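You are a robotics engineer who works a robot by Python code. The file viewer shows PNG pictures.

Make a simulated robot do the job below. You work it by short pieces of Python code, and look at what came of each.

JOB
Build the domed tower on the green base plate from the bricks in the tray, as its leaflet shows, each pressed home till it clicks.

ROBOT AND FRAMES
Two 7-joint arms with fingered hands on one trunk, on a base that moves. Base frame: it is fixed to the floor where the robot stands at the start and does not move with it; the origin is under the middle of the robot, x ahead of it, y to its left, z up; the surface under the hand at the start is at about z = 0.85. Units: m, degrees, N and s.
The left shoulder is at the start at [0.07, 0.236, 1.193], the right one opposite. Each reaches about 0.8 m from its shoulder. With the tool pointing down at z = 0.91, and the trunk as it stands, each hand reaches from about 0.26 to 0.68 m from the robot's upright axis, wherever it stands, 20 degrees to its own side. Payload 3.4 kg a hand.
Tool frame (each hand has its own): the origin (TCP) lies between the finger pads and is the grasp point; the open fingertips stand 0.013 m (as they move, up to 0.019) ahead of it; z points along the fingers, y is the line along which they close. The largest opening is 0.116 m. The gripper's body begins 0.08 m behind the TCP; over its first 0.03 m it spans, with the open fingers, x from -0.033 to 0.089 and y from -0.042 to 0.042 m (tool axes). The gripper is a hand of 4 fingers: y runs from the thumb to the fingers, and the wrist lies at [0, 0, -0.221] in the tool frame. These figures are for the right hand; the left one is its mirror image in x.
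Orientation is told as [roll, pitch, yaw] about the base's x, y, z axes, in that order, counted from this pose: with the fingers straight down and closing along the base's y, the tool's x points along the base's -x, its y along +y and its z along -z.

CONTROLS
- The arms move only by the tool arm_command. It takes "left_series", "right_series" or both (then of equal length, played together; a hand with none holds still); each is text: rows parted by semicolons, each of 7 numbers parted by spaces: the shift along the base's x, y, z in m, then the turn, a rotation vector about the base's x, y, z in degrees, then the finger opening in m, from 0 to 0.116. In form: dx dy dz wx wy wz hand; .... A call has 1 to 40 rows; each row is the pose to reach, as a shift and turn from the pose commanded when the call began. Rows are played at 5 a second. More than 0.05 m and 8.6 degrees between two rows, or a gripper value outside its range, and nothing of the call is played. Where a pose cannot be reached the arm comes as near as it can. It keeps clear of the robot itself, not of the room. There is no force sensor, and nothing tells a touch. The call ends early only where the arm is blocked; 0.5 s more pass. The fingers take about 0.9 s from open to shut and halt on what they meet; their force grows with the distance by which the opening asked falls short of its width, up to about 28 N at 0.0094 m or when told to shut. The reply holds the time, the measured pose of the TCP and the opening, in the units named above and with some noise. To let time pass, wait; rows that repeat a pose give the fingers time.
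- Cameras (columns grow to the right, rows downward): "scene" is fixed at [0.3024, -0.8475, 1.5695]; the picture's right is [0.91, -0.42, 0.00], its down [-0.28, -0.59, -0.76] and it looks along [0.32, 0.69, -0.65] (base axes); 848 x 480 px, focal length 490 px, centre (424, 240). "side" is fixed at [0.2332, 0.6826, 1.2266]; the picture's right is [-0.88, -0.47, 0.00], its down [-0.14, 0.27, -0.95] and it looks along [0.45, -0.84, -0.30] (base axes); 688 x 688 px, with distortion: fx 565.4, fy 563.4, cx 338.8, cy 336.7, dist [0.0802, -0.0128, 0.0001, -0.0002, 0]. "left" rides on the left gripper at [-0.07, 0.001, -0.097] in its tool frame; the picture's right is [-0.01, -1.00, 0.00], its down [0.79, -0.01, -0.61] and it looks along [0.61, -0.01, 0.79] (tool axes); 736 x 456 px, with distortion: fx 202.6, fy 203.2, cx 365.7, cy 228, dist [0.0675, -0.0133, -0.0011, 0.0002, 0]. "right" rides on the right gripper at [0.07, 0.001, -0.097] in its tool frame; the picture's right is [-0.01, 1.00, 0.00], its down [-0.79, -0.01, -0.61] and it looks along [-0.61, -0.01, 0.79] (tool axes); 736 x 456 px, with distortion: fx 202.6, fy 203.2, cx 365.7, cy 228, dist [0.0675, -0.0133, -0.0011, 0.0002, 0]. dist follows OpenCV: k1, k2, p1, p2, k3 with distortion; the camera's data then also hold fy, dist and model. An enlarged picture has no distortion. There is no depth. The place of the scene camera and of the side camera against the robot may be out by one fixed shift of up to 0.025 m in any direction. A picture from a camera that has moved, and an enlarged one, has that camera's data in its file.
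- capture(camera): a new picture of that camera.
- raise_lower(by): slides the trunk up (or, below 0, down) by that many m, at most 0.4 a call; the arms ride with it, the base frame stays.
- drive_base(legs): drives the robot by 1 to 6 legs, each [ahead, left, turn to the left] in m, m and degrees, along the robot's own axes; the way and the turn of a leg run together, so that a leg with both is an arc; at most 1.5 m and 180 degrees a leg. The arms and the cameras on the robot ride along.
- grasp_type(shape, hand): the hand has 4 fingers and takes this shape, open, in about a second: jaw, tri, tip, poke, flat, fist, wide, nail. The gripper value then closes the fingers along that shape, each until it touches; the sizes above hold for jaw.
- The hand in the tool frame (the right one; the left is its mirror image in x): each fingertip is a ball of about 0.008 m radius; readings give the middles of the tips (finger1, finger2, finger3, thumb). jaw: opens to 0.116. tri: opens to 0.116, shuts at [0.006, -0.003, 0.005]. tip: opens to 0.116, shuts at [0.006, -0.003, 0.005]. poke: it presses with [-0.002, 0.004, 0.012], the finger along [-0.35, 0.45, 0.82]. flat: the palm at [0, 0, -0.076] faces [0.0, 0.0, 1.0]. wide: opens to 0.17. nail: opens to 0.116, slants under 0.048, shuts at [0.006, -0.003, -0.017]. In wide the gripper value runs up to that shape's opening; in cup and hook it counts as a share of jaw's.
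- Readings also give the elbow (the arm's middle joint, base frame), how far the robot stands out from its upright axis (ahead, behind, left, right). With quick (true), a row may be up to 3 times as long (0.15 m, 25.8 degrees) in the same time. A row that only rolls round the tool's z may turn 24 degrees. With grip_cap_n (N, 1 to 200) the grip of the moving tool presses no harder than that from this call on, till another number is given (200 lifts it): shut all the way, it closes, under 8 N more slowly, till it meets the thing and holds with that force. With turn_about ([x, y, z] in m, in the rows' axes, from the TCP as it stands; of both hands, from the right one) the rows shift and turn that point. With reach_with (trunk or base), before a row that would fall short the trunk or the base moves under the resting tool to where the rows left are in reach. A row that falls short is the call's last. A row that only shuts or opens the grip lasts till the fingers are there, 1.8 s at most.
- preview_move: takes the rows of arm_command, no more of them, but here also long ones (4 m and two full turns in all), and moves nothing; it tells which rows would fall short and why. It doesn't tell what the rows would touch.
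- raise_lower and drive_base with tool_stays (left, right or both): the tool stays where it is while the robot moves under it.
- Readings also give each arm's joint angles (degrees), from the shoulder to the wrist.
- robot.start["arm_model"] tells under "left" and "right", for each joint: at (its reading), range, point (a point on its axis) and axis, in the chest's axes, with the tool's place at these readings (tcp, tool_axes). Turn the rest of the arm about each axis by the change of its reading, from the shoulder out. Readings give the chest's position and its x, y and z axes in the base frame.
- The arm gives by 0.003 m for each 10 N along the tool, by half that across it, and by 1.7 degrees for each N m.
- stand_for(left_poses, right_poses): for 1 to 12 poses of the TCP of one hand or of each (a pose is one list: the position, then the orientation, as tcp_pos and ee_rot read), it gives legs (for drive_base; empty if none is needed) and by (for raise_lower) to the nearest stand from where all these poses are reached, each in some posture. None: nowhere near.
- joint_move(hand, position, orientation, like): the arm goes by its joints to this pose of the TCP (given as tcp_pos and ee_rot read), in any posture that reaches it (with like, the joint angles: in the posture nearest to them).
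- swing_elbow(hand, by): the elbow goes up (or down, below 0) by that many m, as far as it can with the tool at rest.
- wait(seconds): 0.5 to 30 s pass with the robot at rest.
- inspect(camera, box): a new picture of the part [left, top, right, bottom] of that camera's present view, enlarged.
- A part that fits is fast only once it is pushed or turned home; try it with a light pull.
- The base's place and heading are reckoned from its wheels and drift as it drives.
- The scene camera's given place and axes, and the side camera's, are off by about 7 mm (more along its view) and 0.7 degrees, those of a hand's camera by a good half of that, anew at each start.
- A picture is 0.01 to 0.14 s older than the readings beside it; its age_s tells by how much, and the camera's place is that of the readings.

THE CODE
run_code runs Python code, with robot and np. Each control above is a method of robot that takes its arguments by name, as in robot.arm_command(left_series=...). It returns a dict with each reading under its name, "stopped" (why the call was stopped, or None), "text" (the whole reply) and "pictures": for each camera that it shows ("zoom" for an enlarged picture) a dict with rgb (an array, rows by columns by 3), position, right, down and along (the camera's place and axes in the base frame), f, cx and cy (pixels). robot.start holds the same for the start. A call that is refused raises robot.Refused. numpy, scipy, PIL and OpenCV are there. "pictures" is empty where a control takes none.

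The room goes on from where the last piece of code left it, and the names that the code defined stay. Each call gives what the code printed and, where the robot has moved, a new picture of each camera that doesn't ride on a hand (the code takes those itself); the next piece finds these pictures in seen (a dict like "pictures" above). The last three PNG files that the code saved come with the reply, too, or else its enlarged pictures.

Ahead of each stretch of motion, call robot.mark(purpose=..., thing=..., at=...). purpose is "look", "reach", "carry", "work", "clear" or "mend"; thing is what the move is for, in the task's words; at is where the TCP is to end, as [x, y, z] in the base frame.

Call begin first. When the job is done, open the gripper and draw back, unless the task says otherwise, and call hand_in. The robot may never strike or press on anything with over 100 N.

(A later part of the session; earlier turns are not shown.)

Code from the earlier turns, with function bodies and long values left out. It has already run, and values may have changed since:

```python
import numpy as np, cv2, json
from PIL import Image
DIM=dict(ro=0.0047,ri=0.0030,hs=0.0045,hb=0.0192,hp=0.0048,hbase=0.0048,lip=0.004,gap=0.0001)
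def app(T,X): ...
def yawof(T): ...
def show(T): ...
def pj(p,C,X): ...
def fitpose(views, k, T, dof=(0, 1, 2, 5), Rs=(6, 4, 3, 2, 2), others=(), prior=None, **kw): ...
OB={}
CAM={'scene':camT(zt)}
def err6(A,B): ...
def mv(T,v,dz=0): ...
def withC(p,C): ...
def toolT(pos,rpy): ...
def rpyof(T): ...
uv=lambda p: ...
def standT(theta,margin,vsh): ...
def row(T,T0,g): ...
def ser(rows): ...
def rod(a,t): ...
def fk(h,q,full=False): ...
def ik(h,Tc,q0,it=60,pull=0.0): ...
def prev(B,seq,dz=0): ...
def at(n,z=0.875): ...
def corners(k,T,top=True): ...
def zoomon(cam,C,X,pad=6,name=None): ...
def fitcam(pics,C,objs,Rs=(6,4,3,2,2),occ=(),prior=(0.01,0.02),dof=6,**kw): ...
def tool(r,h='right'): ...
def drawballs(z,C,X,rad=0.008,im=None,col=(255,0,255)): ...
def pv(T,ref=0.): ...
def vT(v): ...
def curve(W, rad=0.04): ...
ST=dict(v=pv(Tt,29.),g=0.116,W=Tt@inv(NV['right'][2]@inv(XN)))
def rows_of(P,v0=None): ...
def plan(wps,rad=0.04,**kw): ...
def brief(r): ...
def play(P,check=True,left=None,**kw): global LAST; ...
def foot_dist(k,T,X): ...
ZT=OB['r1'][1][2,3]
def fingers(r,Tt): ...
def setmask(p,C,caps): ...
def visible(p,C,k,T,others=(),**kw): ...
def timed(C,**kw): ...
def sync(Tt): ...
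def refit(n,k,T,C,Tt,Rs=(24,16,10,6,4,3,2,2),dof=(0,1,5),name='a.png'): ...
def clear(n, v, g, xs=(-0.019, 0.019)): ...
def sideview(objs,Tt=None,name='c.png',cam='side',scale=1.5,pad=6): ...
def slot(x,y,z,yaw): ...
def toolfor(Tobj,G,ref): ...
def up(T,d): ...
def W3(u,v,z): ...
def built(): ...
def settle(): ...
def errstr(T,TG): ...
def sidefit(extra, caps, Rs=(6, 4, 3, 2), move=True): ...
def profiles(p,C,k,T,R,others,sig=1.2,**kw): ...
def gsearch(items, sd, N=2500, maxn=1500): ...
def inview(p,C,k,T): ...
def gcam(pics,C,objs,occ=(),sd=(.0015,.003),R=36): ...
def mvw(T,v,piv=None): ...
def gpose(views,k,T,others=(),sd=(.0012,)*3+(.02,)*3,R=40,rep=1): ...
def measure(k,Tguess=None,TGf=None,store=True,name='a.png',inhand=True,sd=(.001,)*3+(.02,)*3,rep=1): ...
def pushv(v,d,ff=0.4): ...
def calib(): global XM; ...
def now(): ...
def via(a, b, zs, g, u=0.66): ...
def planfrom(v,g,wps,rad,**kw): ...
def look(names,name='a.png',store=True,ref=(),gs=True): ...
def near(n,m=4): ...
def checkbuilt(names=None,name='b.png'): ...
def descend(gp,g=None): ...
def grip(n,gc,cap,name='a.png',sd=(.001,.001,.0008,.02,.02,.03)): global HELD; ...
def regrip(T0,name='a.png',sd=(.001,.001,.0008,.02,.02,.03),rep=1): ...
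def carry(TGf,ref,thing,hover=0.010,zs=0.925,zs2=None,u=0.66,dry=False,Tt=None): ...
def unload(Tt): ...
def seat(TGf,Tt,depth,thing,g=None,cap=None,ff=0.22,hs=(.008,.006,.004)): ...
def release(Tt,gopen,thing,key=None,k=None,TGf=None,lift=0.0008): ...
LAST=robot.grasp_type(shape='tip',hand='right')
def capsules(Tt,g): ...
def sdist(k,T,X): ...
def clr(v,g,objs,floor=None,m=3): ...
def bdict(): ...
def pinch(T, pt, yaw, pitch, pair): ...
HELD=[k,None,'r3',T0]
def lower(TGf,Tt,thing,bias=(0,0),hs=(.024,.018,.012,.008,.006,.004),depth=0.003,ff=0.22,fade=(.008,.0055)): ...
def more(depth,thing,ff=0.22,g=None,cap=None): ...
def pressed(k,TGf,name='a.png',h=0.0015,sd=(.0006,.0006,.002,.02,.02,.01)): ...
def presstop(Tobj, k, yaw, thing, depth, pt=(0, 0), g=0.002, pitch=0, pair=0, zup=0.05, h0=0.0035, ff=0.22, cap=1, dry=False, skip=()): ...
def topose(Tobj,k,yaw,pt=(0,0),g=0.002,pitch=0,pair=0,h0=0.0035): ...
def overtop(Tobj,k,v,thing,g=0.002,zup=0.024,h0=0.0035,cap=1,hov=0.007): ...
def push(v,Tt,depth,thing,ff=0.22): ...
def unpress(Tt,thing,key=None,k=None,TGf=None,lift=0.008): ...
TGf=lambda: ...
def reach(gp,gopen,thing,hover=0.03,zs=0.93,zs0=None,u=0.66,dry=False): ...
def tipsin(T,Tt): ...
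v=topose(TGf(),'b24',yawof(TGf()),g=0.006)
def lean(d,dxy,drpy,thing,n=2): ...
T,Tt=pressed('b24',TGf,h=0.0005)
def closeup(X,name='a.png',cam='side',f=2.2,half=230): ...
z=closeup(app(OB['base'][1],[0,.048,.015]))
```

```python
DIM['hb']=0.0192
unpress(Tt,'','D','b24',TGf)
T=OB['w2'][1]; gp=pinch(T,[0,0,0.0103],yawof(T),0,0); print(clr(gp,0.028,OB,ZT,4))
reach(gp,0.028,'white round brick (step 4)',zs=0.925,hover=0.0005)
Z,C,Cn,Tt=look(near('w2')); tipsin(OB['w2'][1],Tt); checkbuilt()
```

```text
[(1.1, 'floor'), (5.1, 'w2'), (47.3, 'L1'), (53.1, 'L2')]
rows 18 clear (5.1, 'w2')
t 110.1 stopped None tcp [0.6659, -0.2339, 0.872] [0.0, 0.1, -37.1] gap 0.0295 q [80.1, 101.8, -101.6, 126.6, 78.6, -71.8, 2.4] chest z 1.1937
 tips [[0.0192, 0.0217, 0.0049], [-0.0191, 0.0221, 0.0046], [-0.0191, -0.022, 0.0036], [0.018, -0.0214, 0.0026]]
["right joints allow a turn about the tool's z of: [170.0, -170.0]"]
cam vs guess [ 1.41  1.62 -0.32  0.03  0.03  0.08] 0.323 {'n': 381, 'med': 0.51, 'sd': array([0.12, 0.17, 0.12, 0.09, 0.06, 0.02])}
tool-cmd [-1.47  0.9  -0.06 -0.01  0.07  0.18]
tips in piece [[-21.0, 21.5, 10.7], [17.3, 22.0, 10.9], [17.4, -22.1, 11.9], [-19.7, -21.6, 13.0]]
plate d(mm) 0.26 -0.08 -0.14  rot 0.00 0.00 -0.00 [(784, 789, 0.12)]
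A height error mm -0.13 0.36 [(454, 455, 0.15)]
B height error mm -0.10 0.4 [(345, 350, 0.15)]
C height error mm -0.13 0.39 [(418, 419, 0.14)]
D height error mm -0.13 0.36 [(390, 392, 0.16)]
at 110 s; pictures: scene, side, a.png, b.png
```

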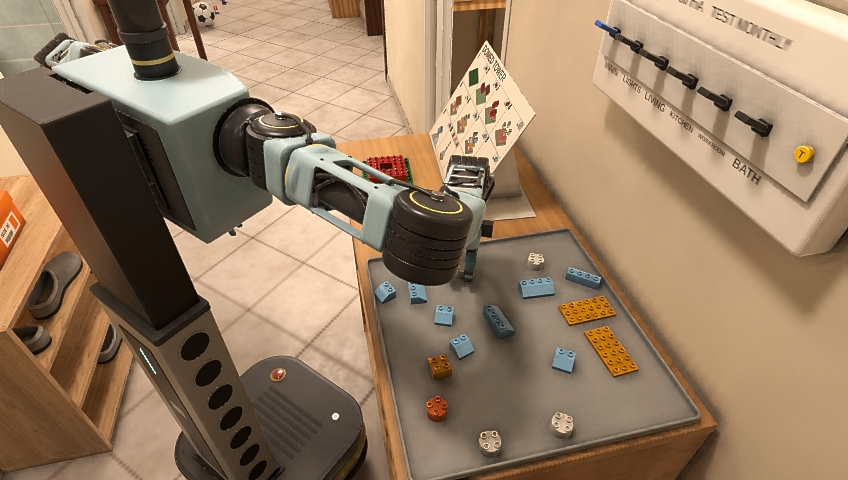

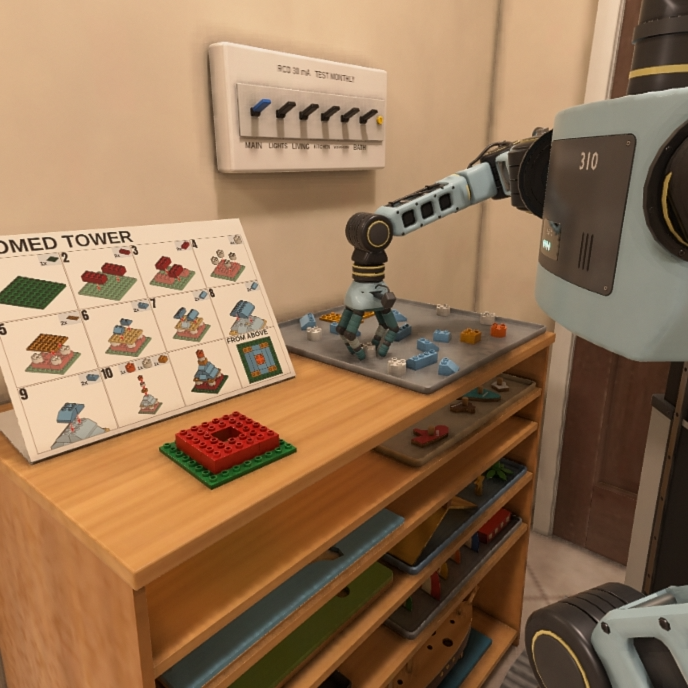

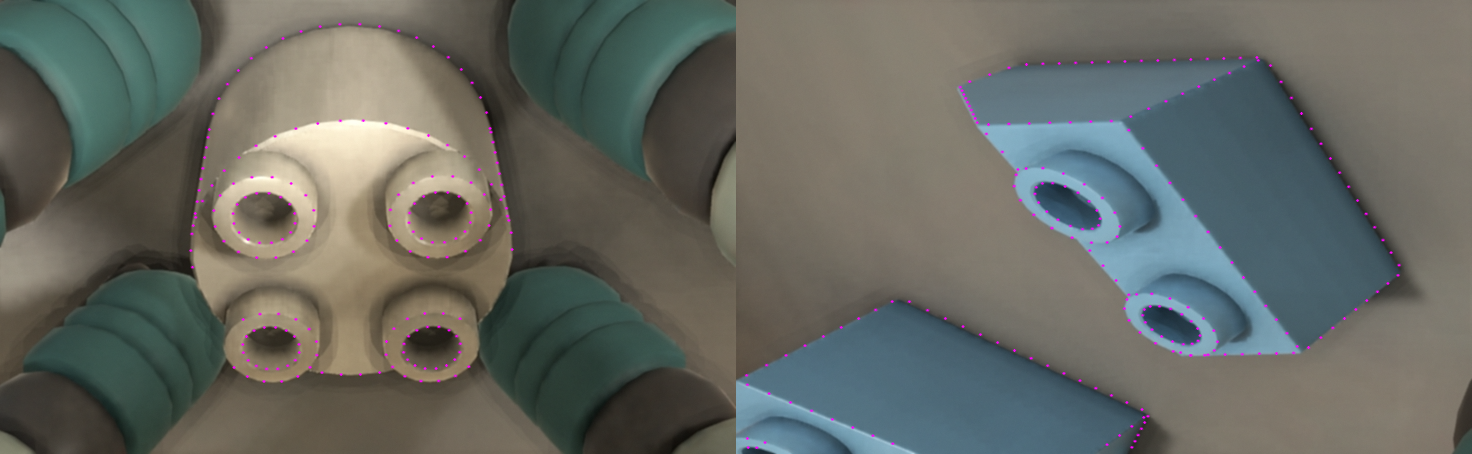

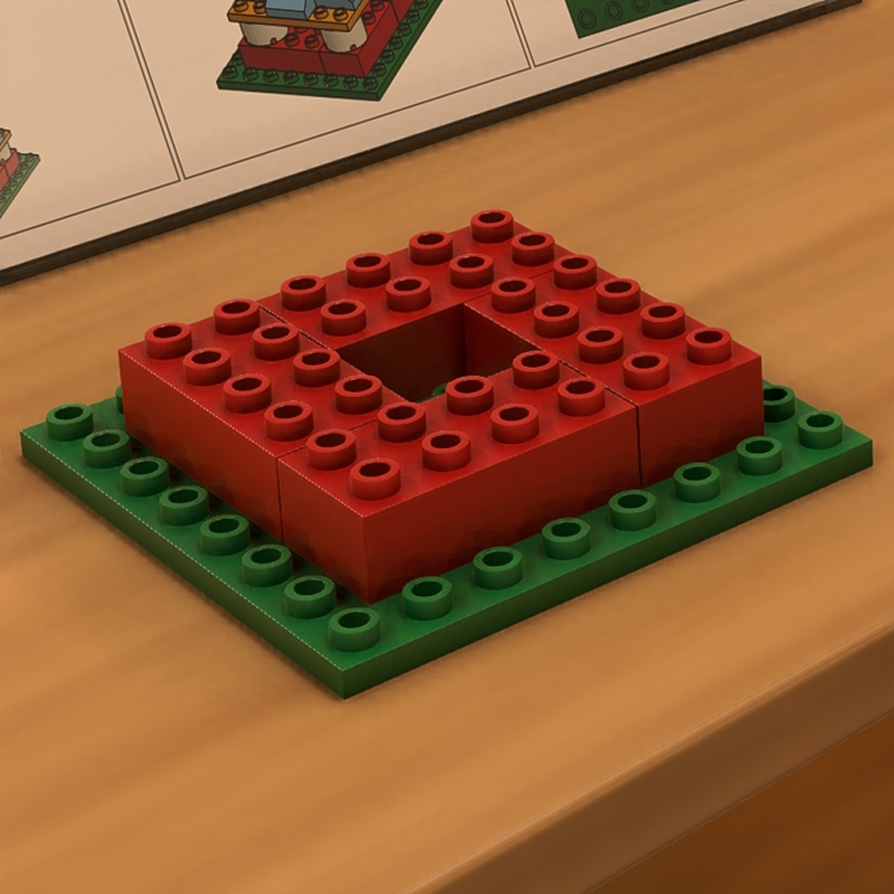

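```python
def grip(n,gc,cap,gp=None,Tt=None,name='a.png',sd=(.001,.001,.0008,.02,.02,.03)):
    global HELD
    P=[]
    if Tt is not None:
        sync(Tt)
        if gp is not None and (np.linalg.norm((gp-ST['v'])[:3])>0.0007): P=[np.r_[gp,ST['g']]]*2
    v=P[-1][:6] if P else ST['v']
    play(P+[np.r_[v,gc]],check=False,grip_cap_n=cap)
    k,T0=OB.pop(n); HELD=[k,None,n,T0]
    return regrip(T0,name,sd)
T,Tt=grip('w2',0.004,4,gp,Tt,sd=(.001,.001,.0008,.03,.03,.06))
```

```text
t 112.1 stopped None tcp [0.6675, -0.2355, 0.8709] [-0.1, 0.1, -37.6] gap 0.0071 q [80.0, 101.8, -101.4, 126.1, 78.9, -71.8, 2.3] chest z 1.1937
 tips [[0.0187, 0.0064, 0.0025], [-0.019, 0.0069, 0.0035], [-0.0183, -0.0094, 0.0039], [0.0187, -0.0093, 0.0041]]
["right joints allow a turn about the tool's z of: [170.0, -170.0]"]
moved d(mm) -0.13 0.03 -0.00  rot 0.66 0.36 2.67 0.387 [(80, 85, 0.38)]
in hand [0.0003 0.0005 0.0153 | -179.44 -0.34 177.02] tool-cmd [-0.11 -0.51  0.23 -0.05  0.21 -0.3 ]
[[-18.1, 7.0, 12.7], [19.5, 5.5, 11.9], [18.0, -10.7, 11.6], [-18.9, -8.7, 11.2]]
at 112 s; pictures: scene, side, a.png
```

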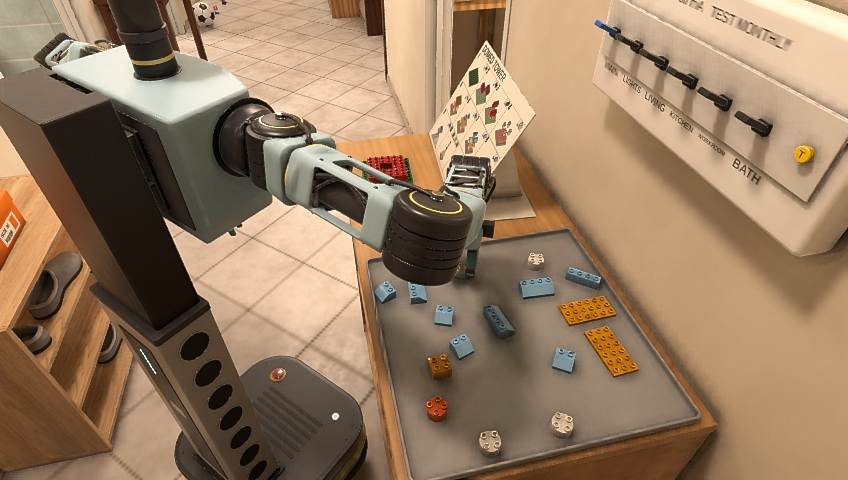

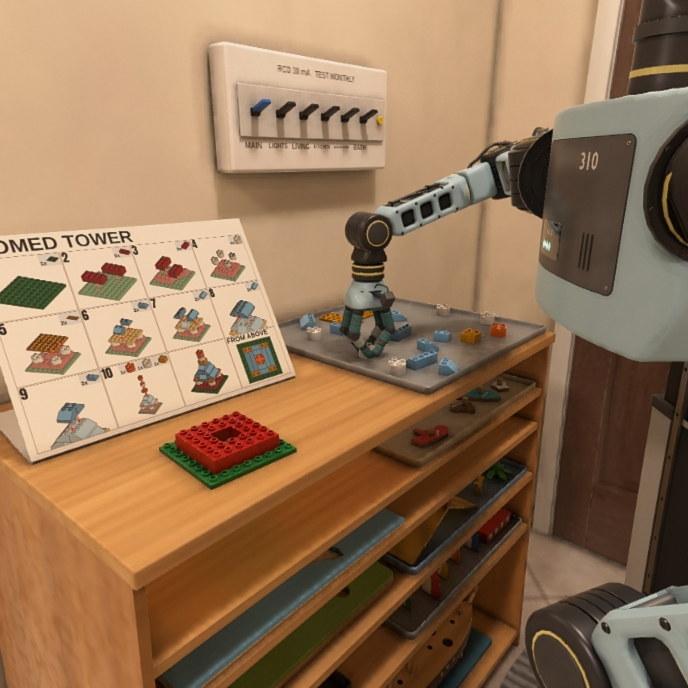

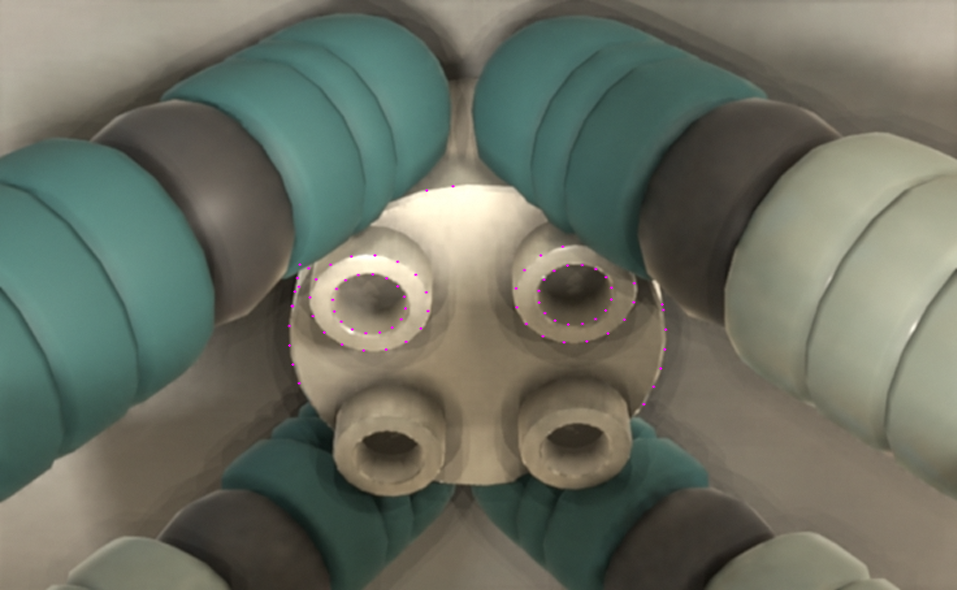

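```python
def setmask(p,C,caps): p['caps']=np.array([np.r_[x,r] for x,r in caps]); p['mask']=None
_vis2=visible
def visible(p,C,k,T,others=(),**kw):
    P,D,G=_vis2(p,C,k,T,others,**kw)
    if len(P)==0 or p.get('caps') is None: return P,D,G
    d=app(T,P)-C[:3,3]; L=np.linalg.norm(d,axis=1); u=d/L[:,None]; c=p['caps'][:,:3]-C[:3,3]
    t=np.clip(u@c.T,0,L[:,None]); dist2=(c*c).sum(1)[None]-2*t*(u@c.T)+t*t
    ok=~(dist2<p['caps'][:,3][None]**2).any(1); return P[ok],D[ok],G[ok]
T,Tt=regrip(T,name=None)
H1=DIM['hb']
TGf=lambda:slot(32,-32,H1,0)
carry(TGf,-18,'white round brick (step 4)',hover=0.010,zs=0.925,u=0.66)
T,Tt=measure('r22',TGf=TGf,sd=(.001,.001,.0012,.03,.03,.04)); tipsin(T,Tt)
```

```text
moved d(mm) 0.13 -0.12 -0.02  rot -0.39 -0.17 -0.16 0.333 [(148, 158, 0.38)]
in hand [0.0001 0.0004 0.0154 | -179.76 -0.06 177.18] tool-cmd [-0.11 -0.51  0.23 -0.05  0.21 -0.3 ]
[[-18.3, 7.0, 12.8], [19.4, 5.6, 11.9], [17.9, -10.6, 11.5], [-19.0, -8.7, 11.3]]
rows 14 to [  0.686    0.1368   0.9012  -0.2361  -0.0708 -20.663 ]
t 115.5 stopped None tcp [0.6919, 0.1358, 0.9016] [-0.4, -0.4, -21.1] gap 0.0043 q [83.2, 27.0, -92.9, 84.4, 84.1, -83.8, 17.8] chest z 1.1943
 tips [[0.0187, 0.008, 0.0034], [-0.0196, 0.0091, 0.0042], [-0.0183, -0.0085, 0.0043], [0.0193, -0.0092, 0.0035]]
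["right joints allow a turn about the tool's z of: [150.0, -190.0]"]
plate d(mm) -0.21 0.12 0.00  rot 0.00 0.00 -0.01 [(500, 505, 0.13)]
  plate pose updated
cam vs guess [-0.19 -1.02 -1.06 -0.04  0.06  0.14] 0.341 {'n': 2742, 'med': 0.45, 'sd': array([0.1 , 0.15, 0.08, 0.07, 0.04, 0.03])}
OFFSET  : d(mm) 0.21 -0.55 9.29  rot -2.83 -0.51 -6.27 0.326 [(155, 163, 0.3), (100, 101, 0.46)]
tool-cmd [-0.39  0.69  0.49  0.01 -0.34 -0.31]
in hand [-0.0004 -0.0006 0.0166 | 177.40 0.24 -176.86]
tips in piece [[-19.5, 6.9, 13.6], [18.7, 10.1, 12.8], [18.4, -7.5, 11.9], [-19.1, -10.3, 12.7]]
at 116 s; pictures: scene, side, a.png
```

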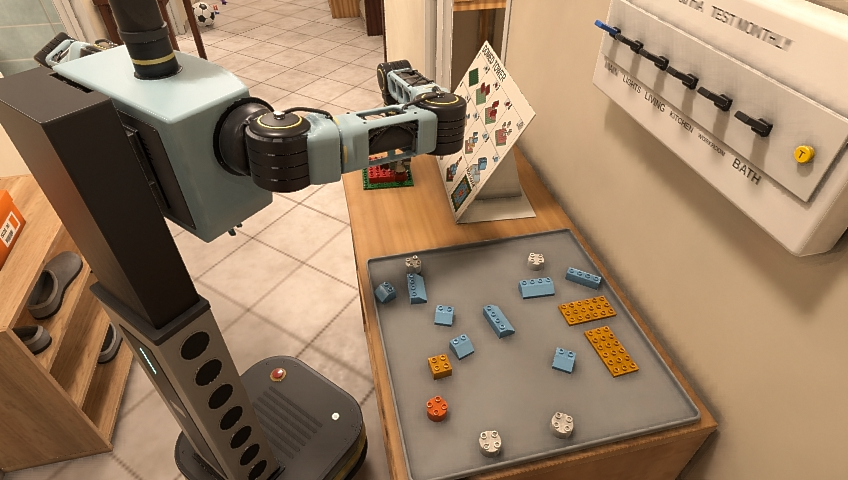

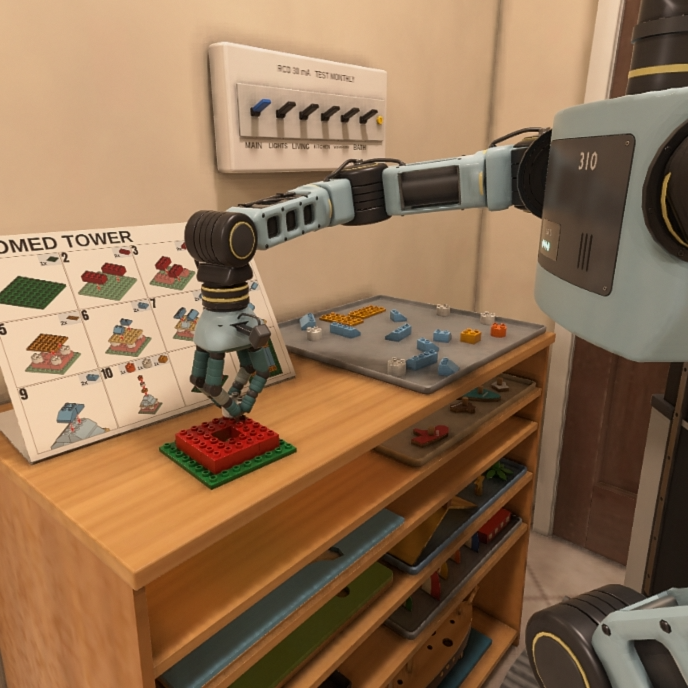

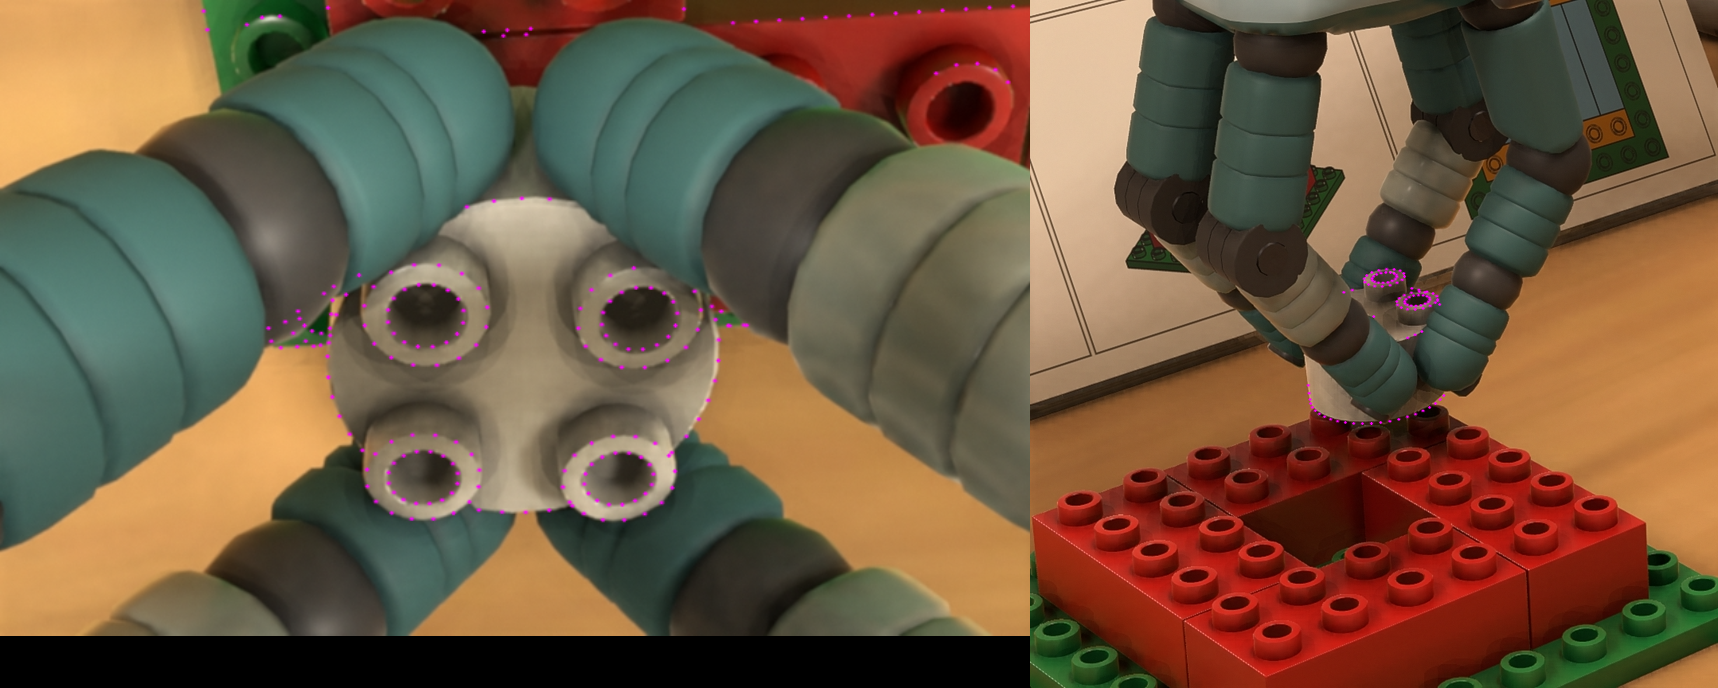

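```python
lower(TGf,Tt,'white round brick (step 4)',hs=(.008,.0065,.005,.004),depth=0.004,ff=0.25)
T,Tt=pressed('r22',TGf,h=0.003,sd=(.0006,.0006,.0015,.02,.02,.03))
```

```text
t 117.1 stopped None tcp [0.6914, 0.135, 0.8937] [2.5, 0.3, -14.8] gap 0.0042 q [81.7, 29.3, -92.5, 86.4, 82.8, -80.4, 11.5] chest z 1.1943
 tips [[0.0187, 0.008, 0.0034], [-0.0189, 0.0077, 0.005], [-0.0183, -0.0085, 0.0043], [0.0193, -0.0092, 0.0035]]
["right joints allow a turn about the tool's z of: [160.0, -180.0]"]
plate d(mm) 0.85 -0.07 0.00  rot 0.00 0.00 0.22 [(503, 505, 0.12)]
  plate pose updated
cam vs guess [-0.58  0.25  0.69 -0.09  0.02  0.13] 0.341 {'n': 2239, 'med': 0.44, 'sd': array([0.1 , 0.12, 0.06, 0.05, 0.04, 0.03])}
OFFSET  : d(mm) 0.03 0.02 3.58  rot -0.25 0.58 -0.05 0.301 [(164, 177, 0.34), (99, 100, 0.34)]
tool-cmd [ 0.5  -0.37  0.92 -0.03  0.26 -0.07]
in hand [-0.0000 -0.0007 0.0139 | 177.20 -0.09 -177.09]
[[-19.2, 7.2, 10.8], [18.4, 8.9, 9.4], [18.6, -7.3, 9.3], [-18.9, -9.9, 9.9]]
at 117 s; pictures: scene, side, a.png
```

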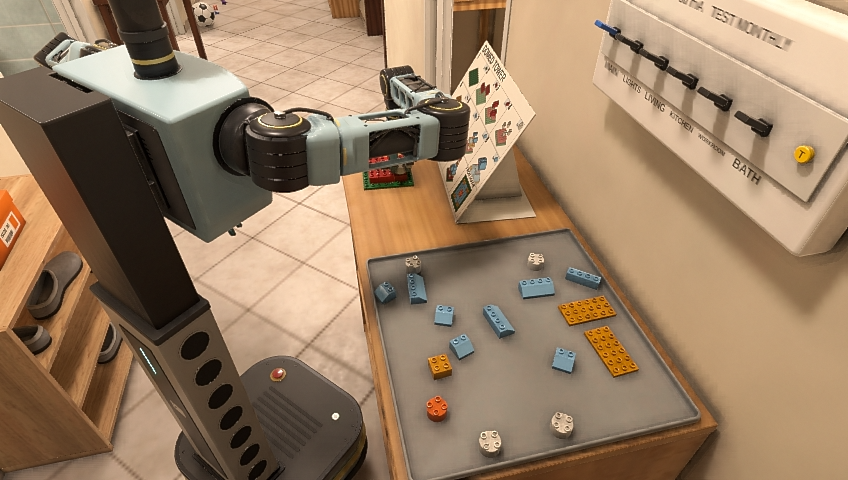

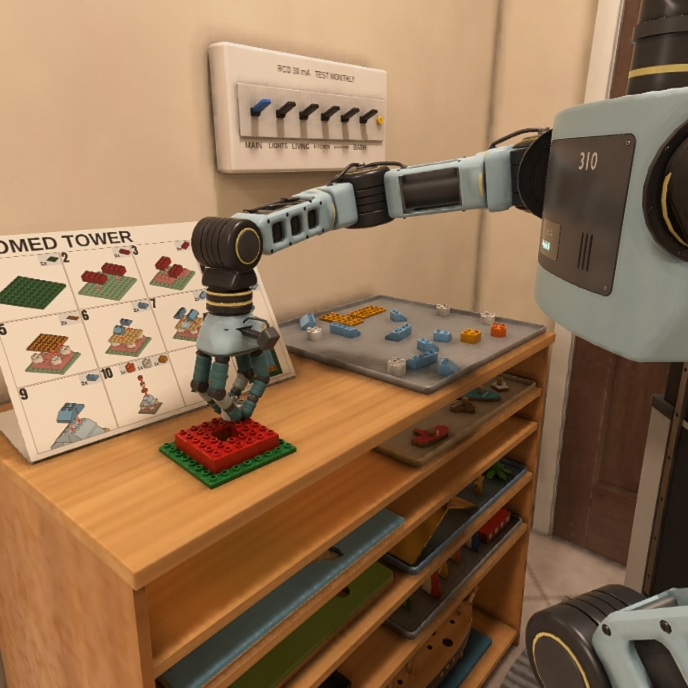

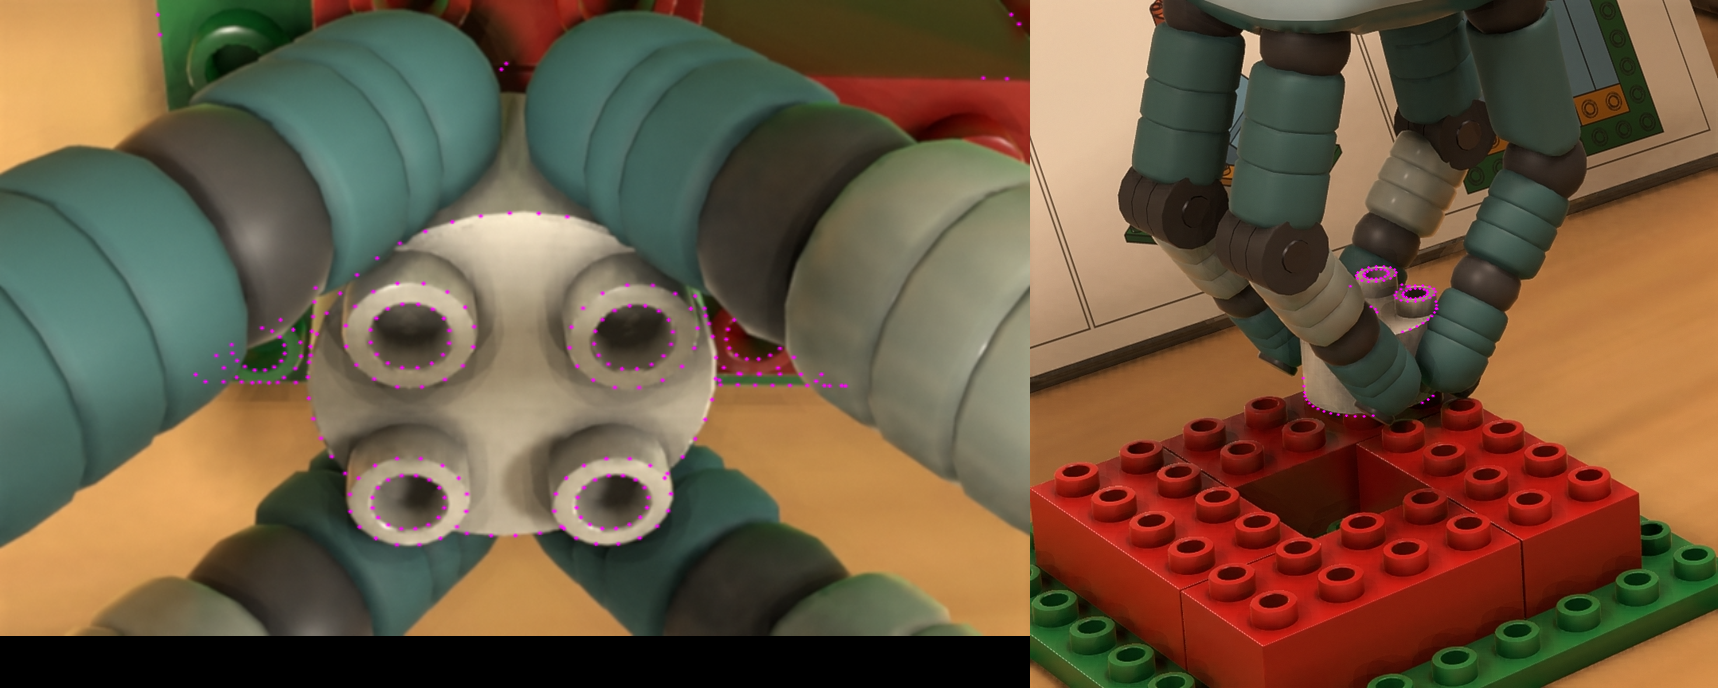

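```python
def presshome(TGf,k,yaw,thing,depth,pt=(0,0),g=0.006,pitch=0,pair=0,zup=0.022,h0=0.0036,ff=0.22,hov=0.007,dry=False,dxy=(0,0)):
    Tobj=TGf(); v=topose(Tobj,k,yaw,pt,g,pitch,pair,h0)
    ob=bdict(); ob['it']=(k,up(Tobj,h0)); v0=ST['v'].copy(); g0=ST['g']; zt=max(v0[2]+zup,v[2]+hov)
    P1=plan([np.r_[v0[:2],zt,v0[3:],g0],np.r_[v[:2],v[2]+hov,v[3:],g0]],rad=0.005,v=0.011,ramp=(1,1))
    if g0!=g:
        for i in range(len(P1)):
            if all(clr(p[:6],g,ob)[0][0]>2.0 and clr(p[:6],(g+g0)/2,ob)[0][0]>2.0 for p in P1[max(0,i-1):]): P1[i:,6]=g; break
        else: P1=np.r_[P1,[np.r_[P1[-1,:6],g]]]
    b=np.r_[OB['base'][1][:3,:3]@np.r_[np.array(dxy)*1e-3,0],0,0,0]
    P2=[np.r_[v+[0,0,d,0,0,0],g] for d in (.004,.0015,0)]+[np.r_[pushv(v,d,ff)+b*d/depth,g] for d in np.linspace(0,depth,int(np.ceil(depth/0.003))+1)[1:]]
    P=np.r_[P1,P2]; print('way',min(clr(p[:6],p[6],ob)[0] for p in P1[1:]),'others when home',clr(v-[0,0,h0+.002,0,0,0],g,bdict(),m=2))
    if dry: print(robot.preview_move(right_series=ser(rows_of(P)))['text']); return
    ST['vs']=v; ST['depth']=depth
    robot.mark(purpose='work',thing=thing,at=list(v[:3]-[0,0,h0])); play(P,grip_cap_n=1)
def platecheck(): checkbuilt(names=[],name=None)
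release(Tt,0.024,'white round brick (step 4)',lift=0.0015); platecheck()
presshome(TGf,'r22',yawof(TGf()),'white round brick (step 4)',0.0135,pair=1)
T,Tt=pressed('r22',TGf,h=0.0008,sd=(.0006,.0006,.0015,.02,.02,.02))
```

```text
t 119.1 stopped None tcp [0.6947, 0.1342, 0.8931] [2.5, 0.3, -14.8] gap 0.0264 q [81.7, 29.5, -92.4, 86.4, 82.9, -80.5, 11.3] chest z 1.1943
 tips [[0.0198, 0.02, 0.0037], [-0.0192, 0.0202, 0.0035], [-0.0193, -0.0203, 0.0042], [0.0176, -0.0204, 0.004]]
["right joints allow a turn about the tool's z of: [160.0, -180.0]"]
plate d(mm) 1.19 0.46 -0.13  rot -0.00 0.00 0.60 [(783, 790, 0.12)]
way (3.8, 'it') others when home [(15.8, 'B'), (22.4, 'C')]
t 121.9 stopped None tcp [0.7147, 0.1303, 0.9086] [-0.1, 0.5, -16.9] gap 0.0099 q [83.5, 27.3, -92.3, 79.4, 85.9, -83.8, 8.0] chest z 1.1962
 tips [[0.0192, 0.0109, 0.0042], [-0.0194, 0.0106, 0.004], [-0.0182, -0.0119, 0.0042], [0.0193, -0.0117, 0.0035]]
["right joints allow a turn about the tool's z of: [160.0, -180.0]"]
plate d(mm) -0.06 0.12 0.00  rot 0.00 0.00 0.03 [(502, 505, 0.12)]
cam vs guess [ 0.42 -0.91 -0.1  -0.1   0.11  0.13] 0.413 {'n': 1065, 'med': 0.4, 'sd': array([0.13, 0.22, 0.1 , 0.1 , 0.05, 0.03])}
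OFFSET  : d(mm) 0.01 0.14 1.19  rot 0.30 3.96 -0.15 0.367 [(110, 125, 0.65), (134, 134, 0.47)]
tool-cmd [-1.08 -1.35  6.85  0.04  0.5   0.28]
in hand [0.0205 0.0002 0.0321 | -179.74 -3.47 -179.57]
[[-0.4, 10.9, 27.9], [38.1, 10.9, 30.4], [37.1, -11.6, 30.3], [-0.4, -11.7, 28.7]]
at 122 s; pictures: scene, side, a.png
```

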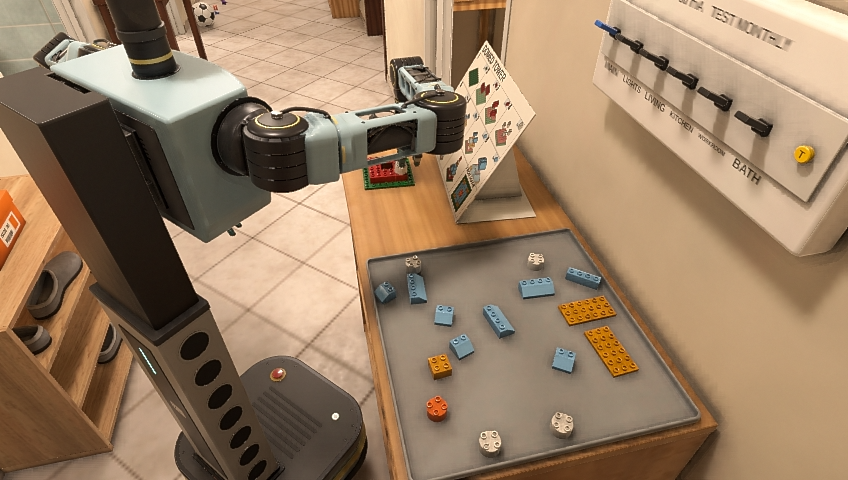

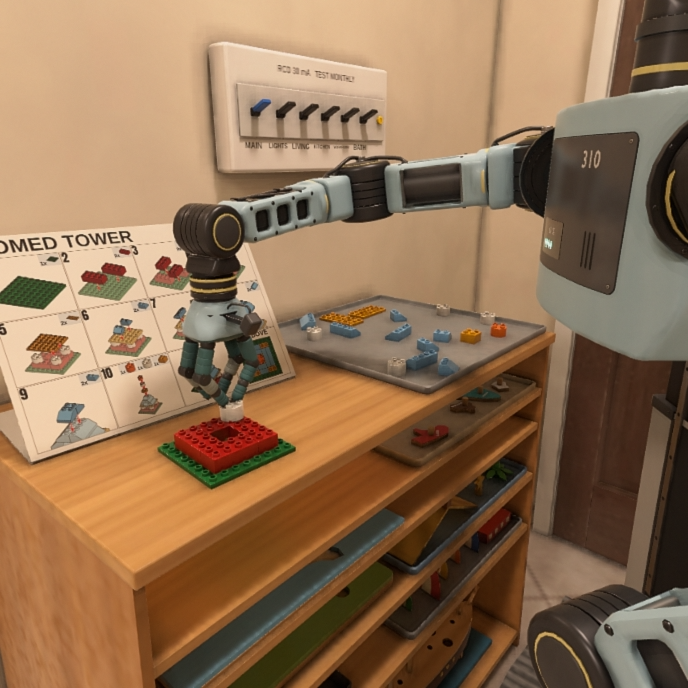

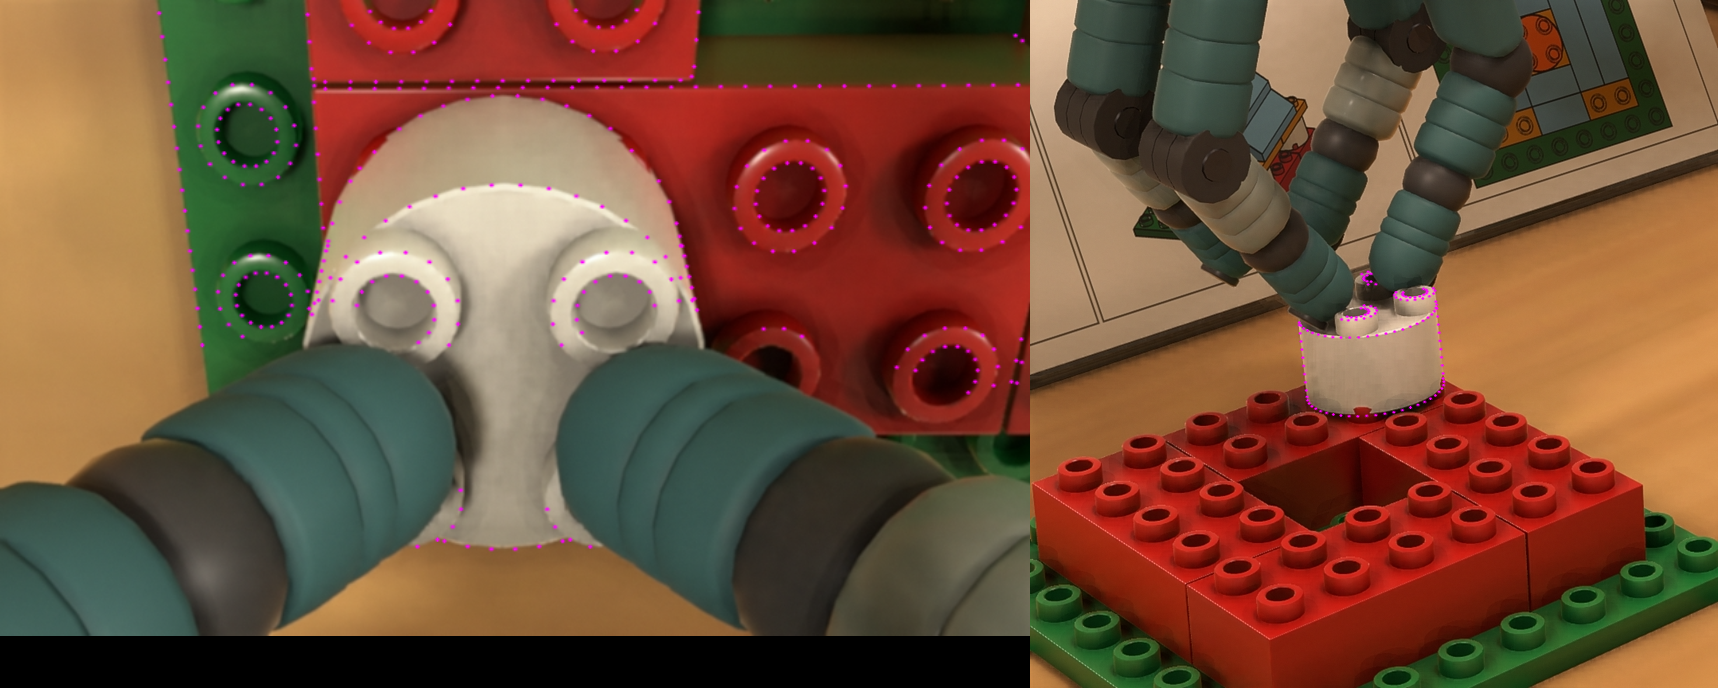

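```python
lean(0.005,(-2.5,0),(0,0,0),'white round brick (step 4)')
T,Tt=pressed('r22',TGf,h=0.0004,sd=(.0006,.0006,.001,.02,.03,.02))
```

```text
t 122.6 stopped None tcp [0.7121, 0.1304, 0.9078] [-0.1, 0.6, -16.9] gap 0.0103 q [83.3, 27.0, -92.3, 79.0, 85.8, -83.7, 7.9] chest z 1.195
 tips [[0.0192, 0.0109, 0.0042], [-0.0194, 0.0106, 0.004], [-0.0182, -0.0119, 0.0042], [0.0201, -0.0129, 0.004]]
["right joints allow a turn about the tool's z of: [160.0, -180.0]"]
plate d(mm) -0.04 0.15 0.00  rot 0.00 0.00 0.04 [(503, 505, 0.13)]
  plate pose updated
cam vs guess [ 1.23  0.36 -0.67 -0.13  0.12  0.08] 0.359 {'n': 930, 'med': 0.37, 'sd': array([0.14, 0.25, 0.12, 0.11, 0.05, 0.04])}
OFFSET  : d(mm) -0.10 0.04 -0.06  rot 0.19 0.06 0.04 0.433 [(104, 114, 0.51), (109, 110, 0.33)]
tool-cmd [-1.66 -1.48 10.26  0.01  0.57  0.34]
in hand [0.0188 -0.0003 0.0318 | -179.83 0.51 -179.73]
[[-0.2, 11.3, 27.6], [38.4, 11.1, 27.4], [37.3, -11.4, 27.3], [-0.9, -12.5, 27.9]]
at 123 s; pictures: scene, side, a.png
```

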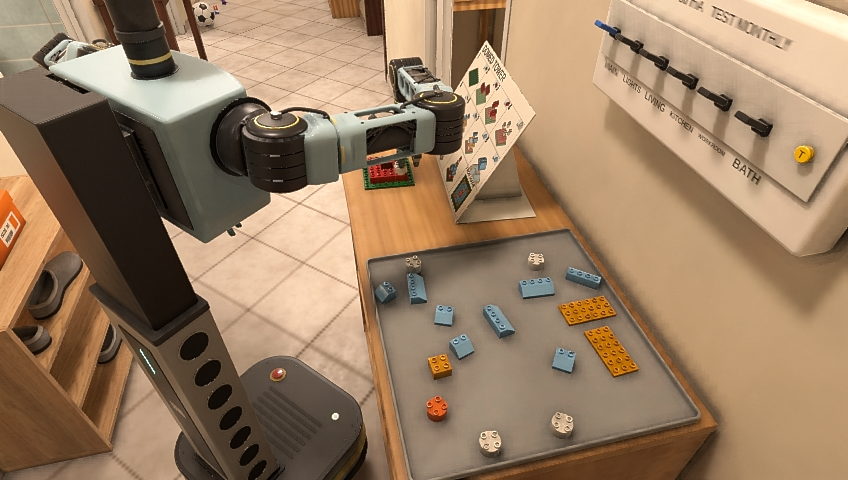

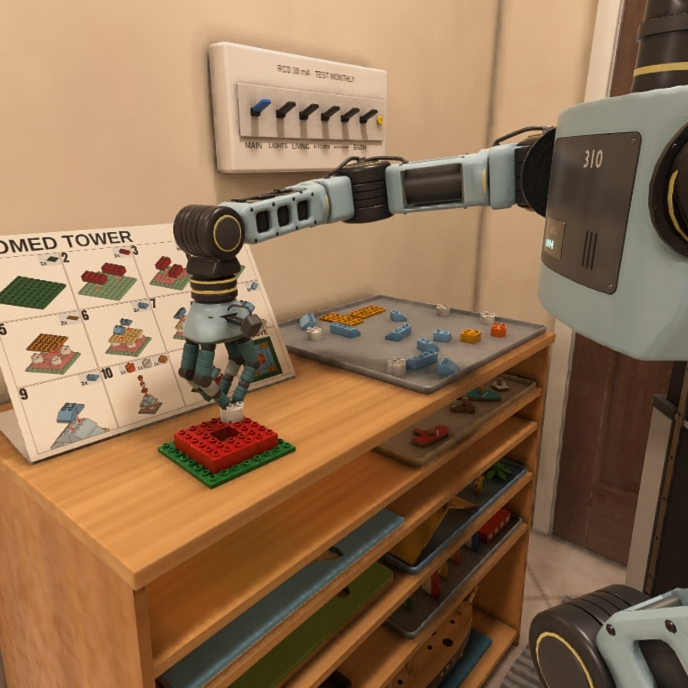

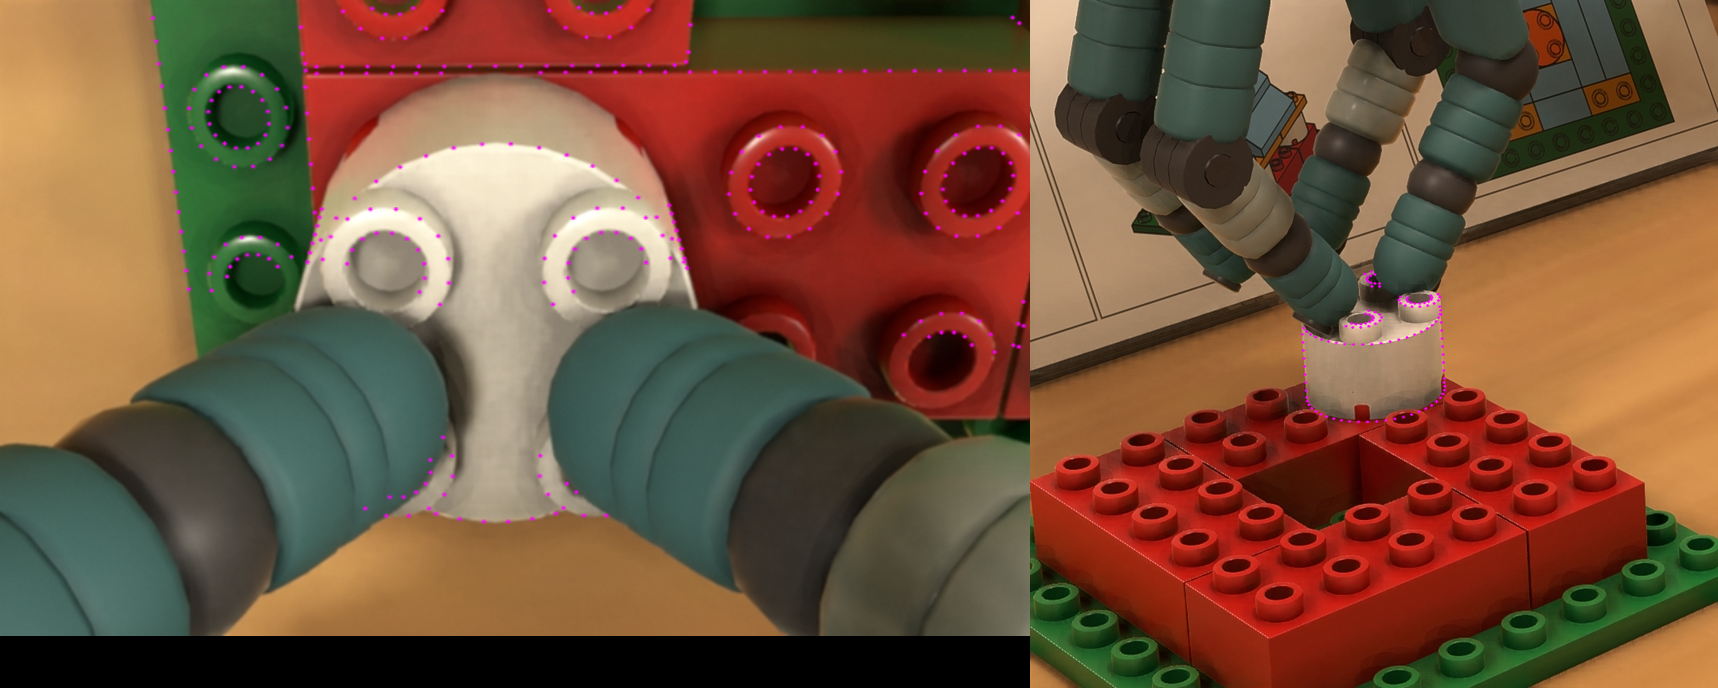

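```python
import inspect as _I
unpress(Tt,'','W1','r22',TGf)
T=OB['w3'][1]; gp=pinch(T,[0,0,0.0103],yawof(T),0,0); print(gp)
print(clr(gp,0.028,OB,floor=ZT,m=4))
reach(gp,0.028,'white round brick',hover=0.0005,zs=0.925,zs0=0.945)
Z,C,Cn,Tt=look(near('w3'))
tipsin(OB['w3'][1],Tt)
```

```text
[  0.8088  -0.2796   0.8706   0.       0.     -34.854 ]
[(1.1, 'floor'), (5.1, 'w3'), (8.4, 'L3'), (32.1, 'L4')]
rows 18 clear (5.1, 'w3')
t 127.9 stopped None tcp [0.8157, -0.2829, 0.8725] [0.1, 0.2, -35.2] gap 0.0291 q [74.1, 84.1, -90.5, 86.2, 89.7, -73.5, -23.9] chest z 1.1952
 tips [[0.0188, 0.0224, 0.0047], [-0.0186, 0.022, 0.0043], [-0.0193, -0.0219, 0.0051], [0.0184, -0.0217, 0.0044]]
["right joints allow a turn about the tool's z of: [190.0, -140.0]"]
cam vs guess [ 0.86  1.11 -0.37  0.09  0.09  0.15] 0.343 {'n': 719, 'med': 0.46, 'sd': array([0.07, 0.08, 0.08, 0.04, 0.03, 0.02])}
tool-cmd [ 0.87 -1.38  0.15  0.19  0.34 -0.28]
tips in piece [[-17.2, 21.9, 11.2], [20.2, 21.3, 11.4], [20.7, -22.6, 10.5], [-17.0, -22.2, 11.4]]
at 128 s; pictures: scene, side, a.png
```

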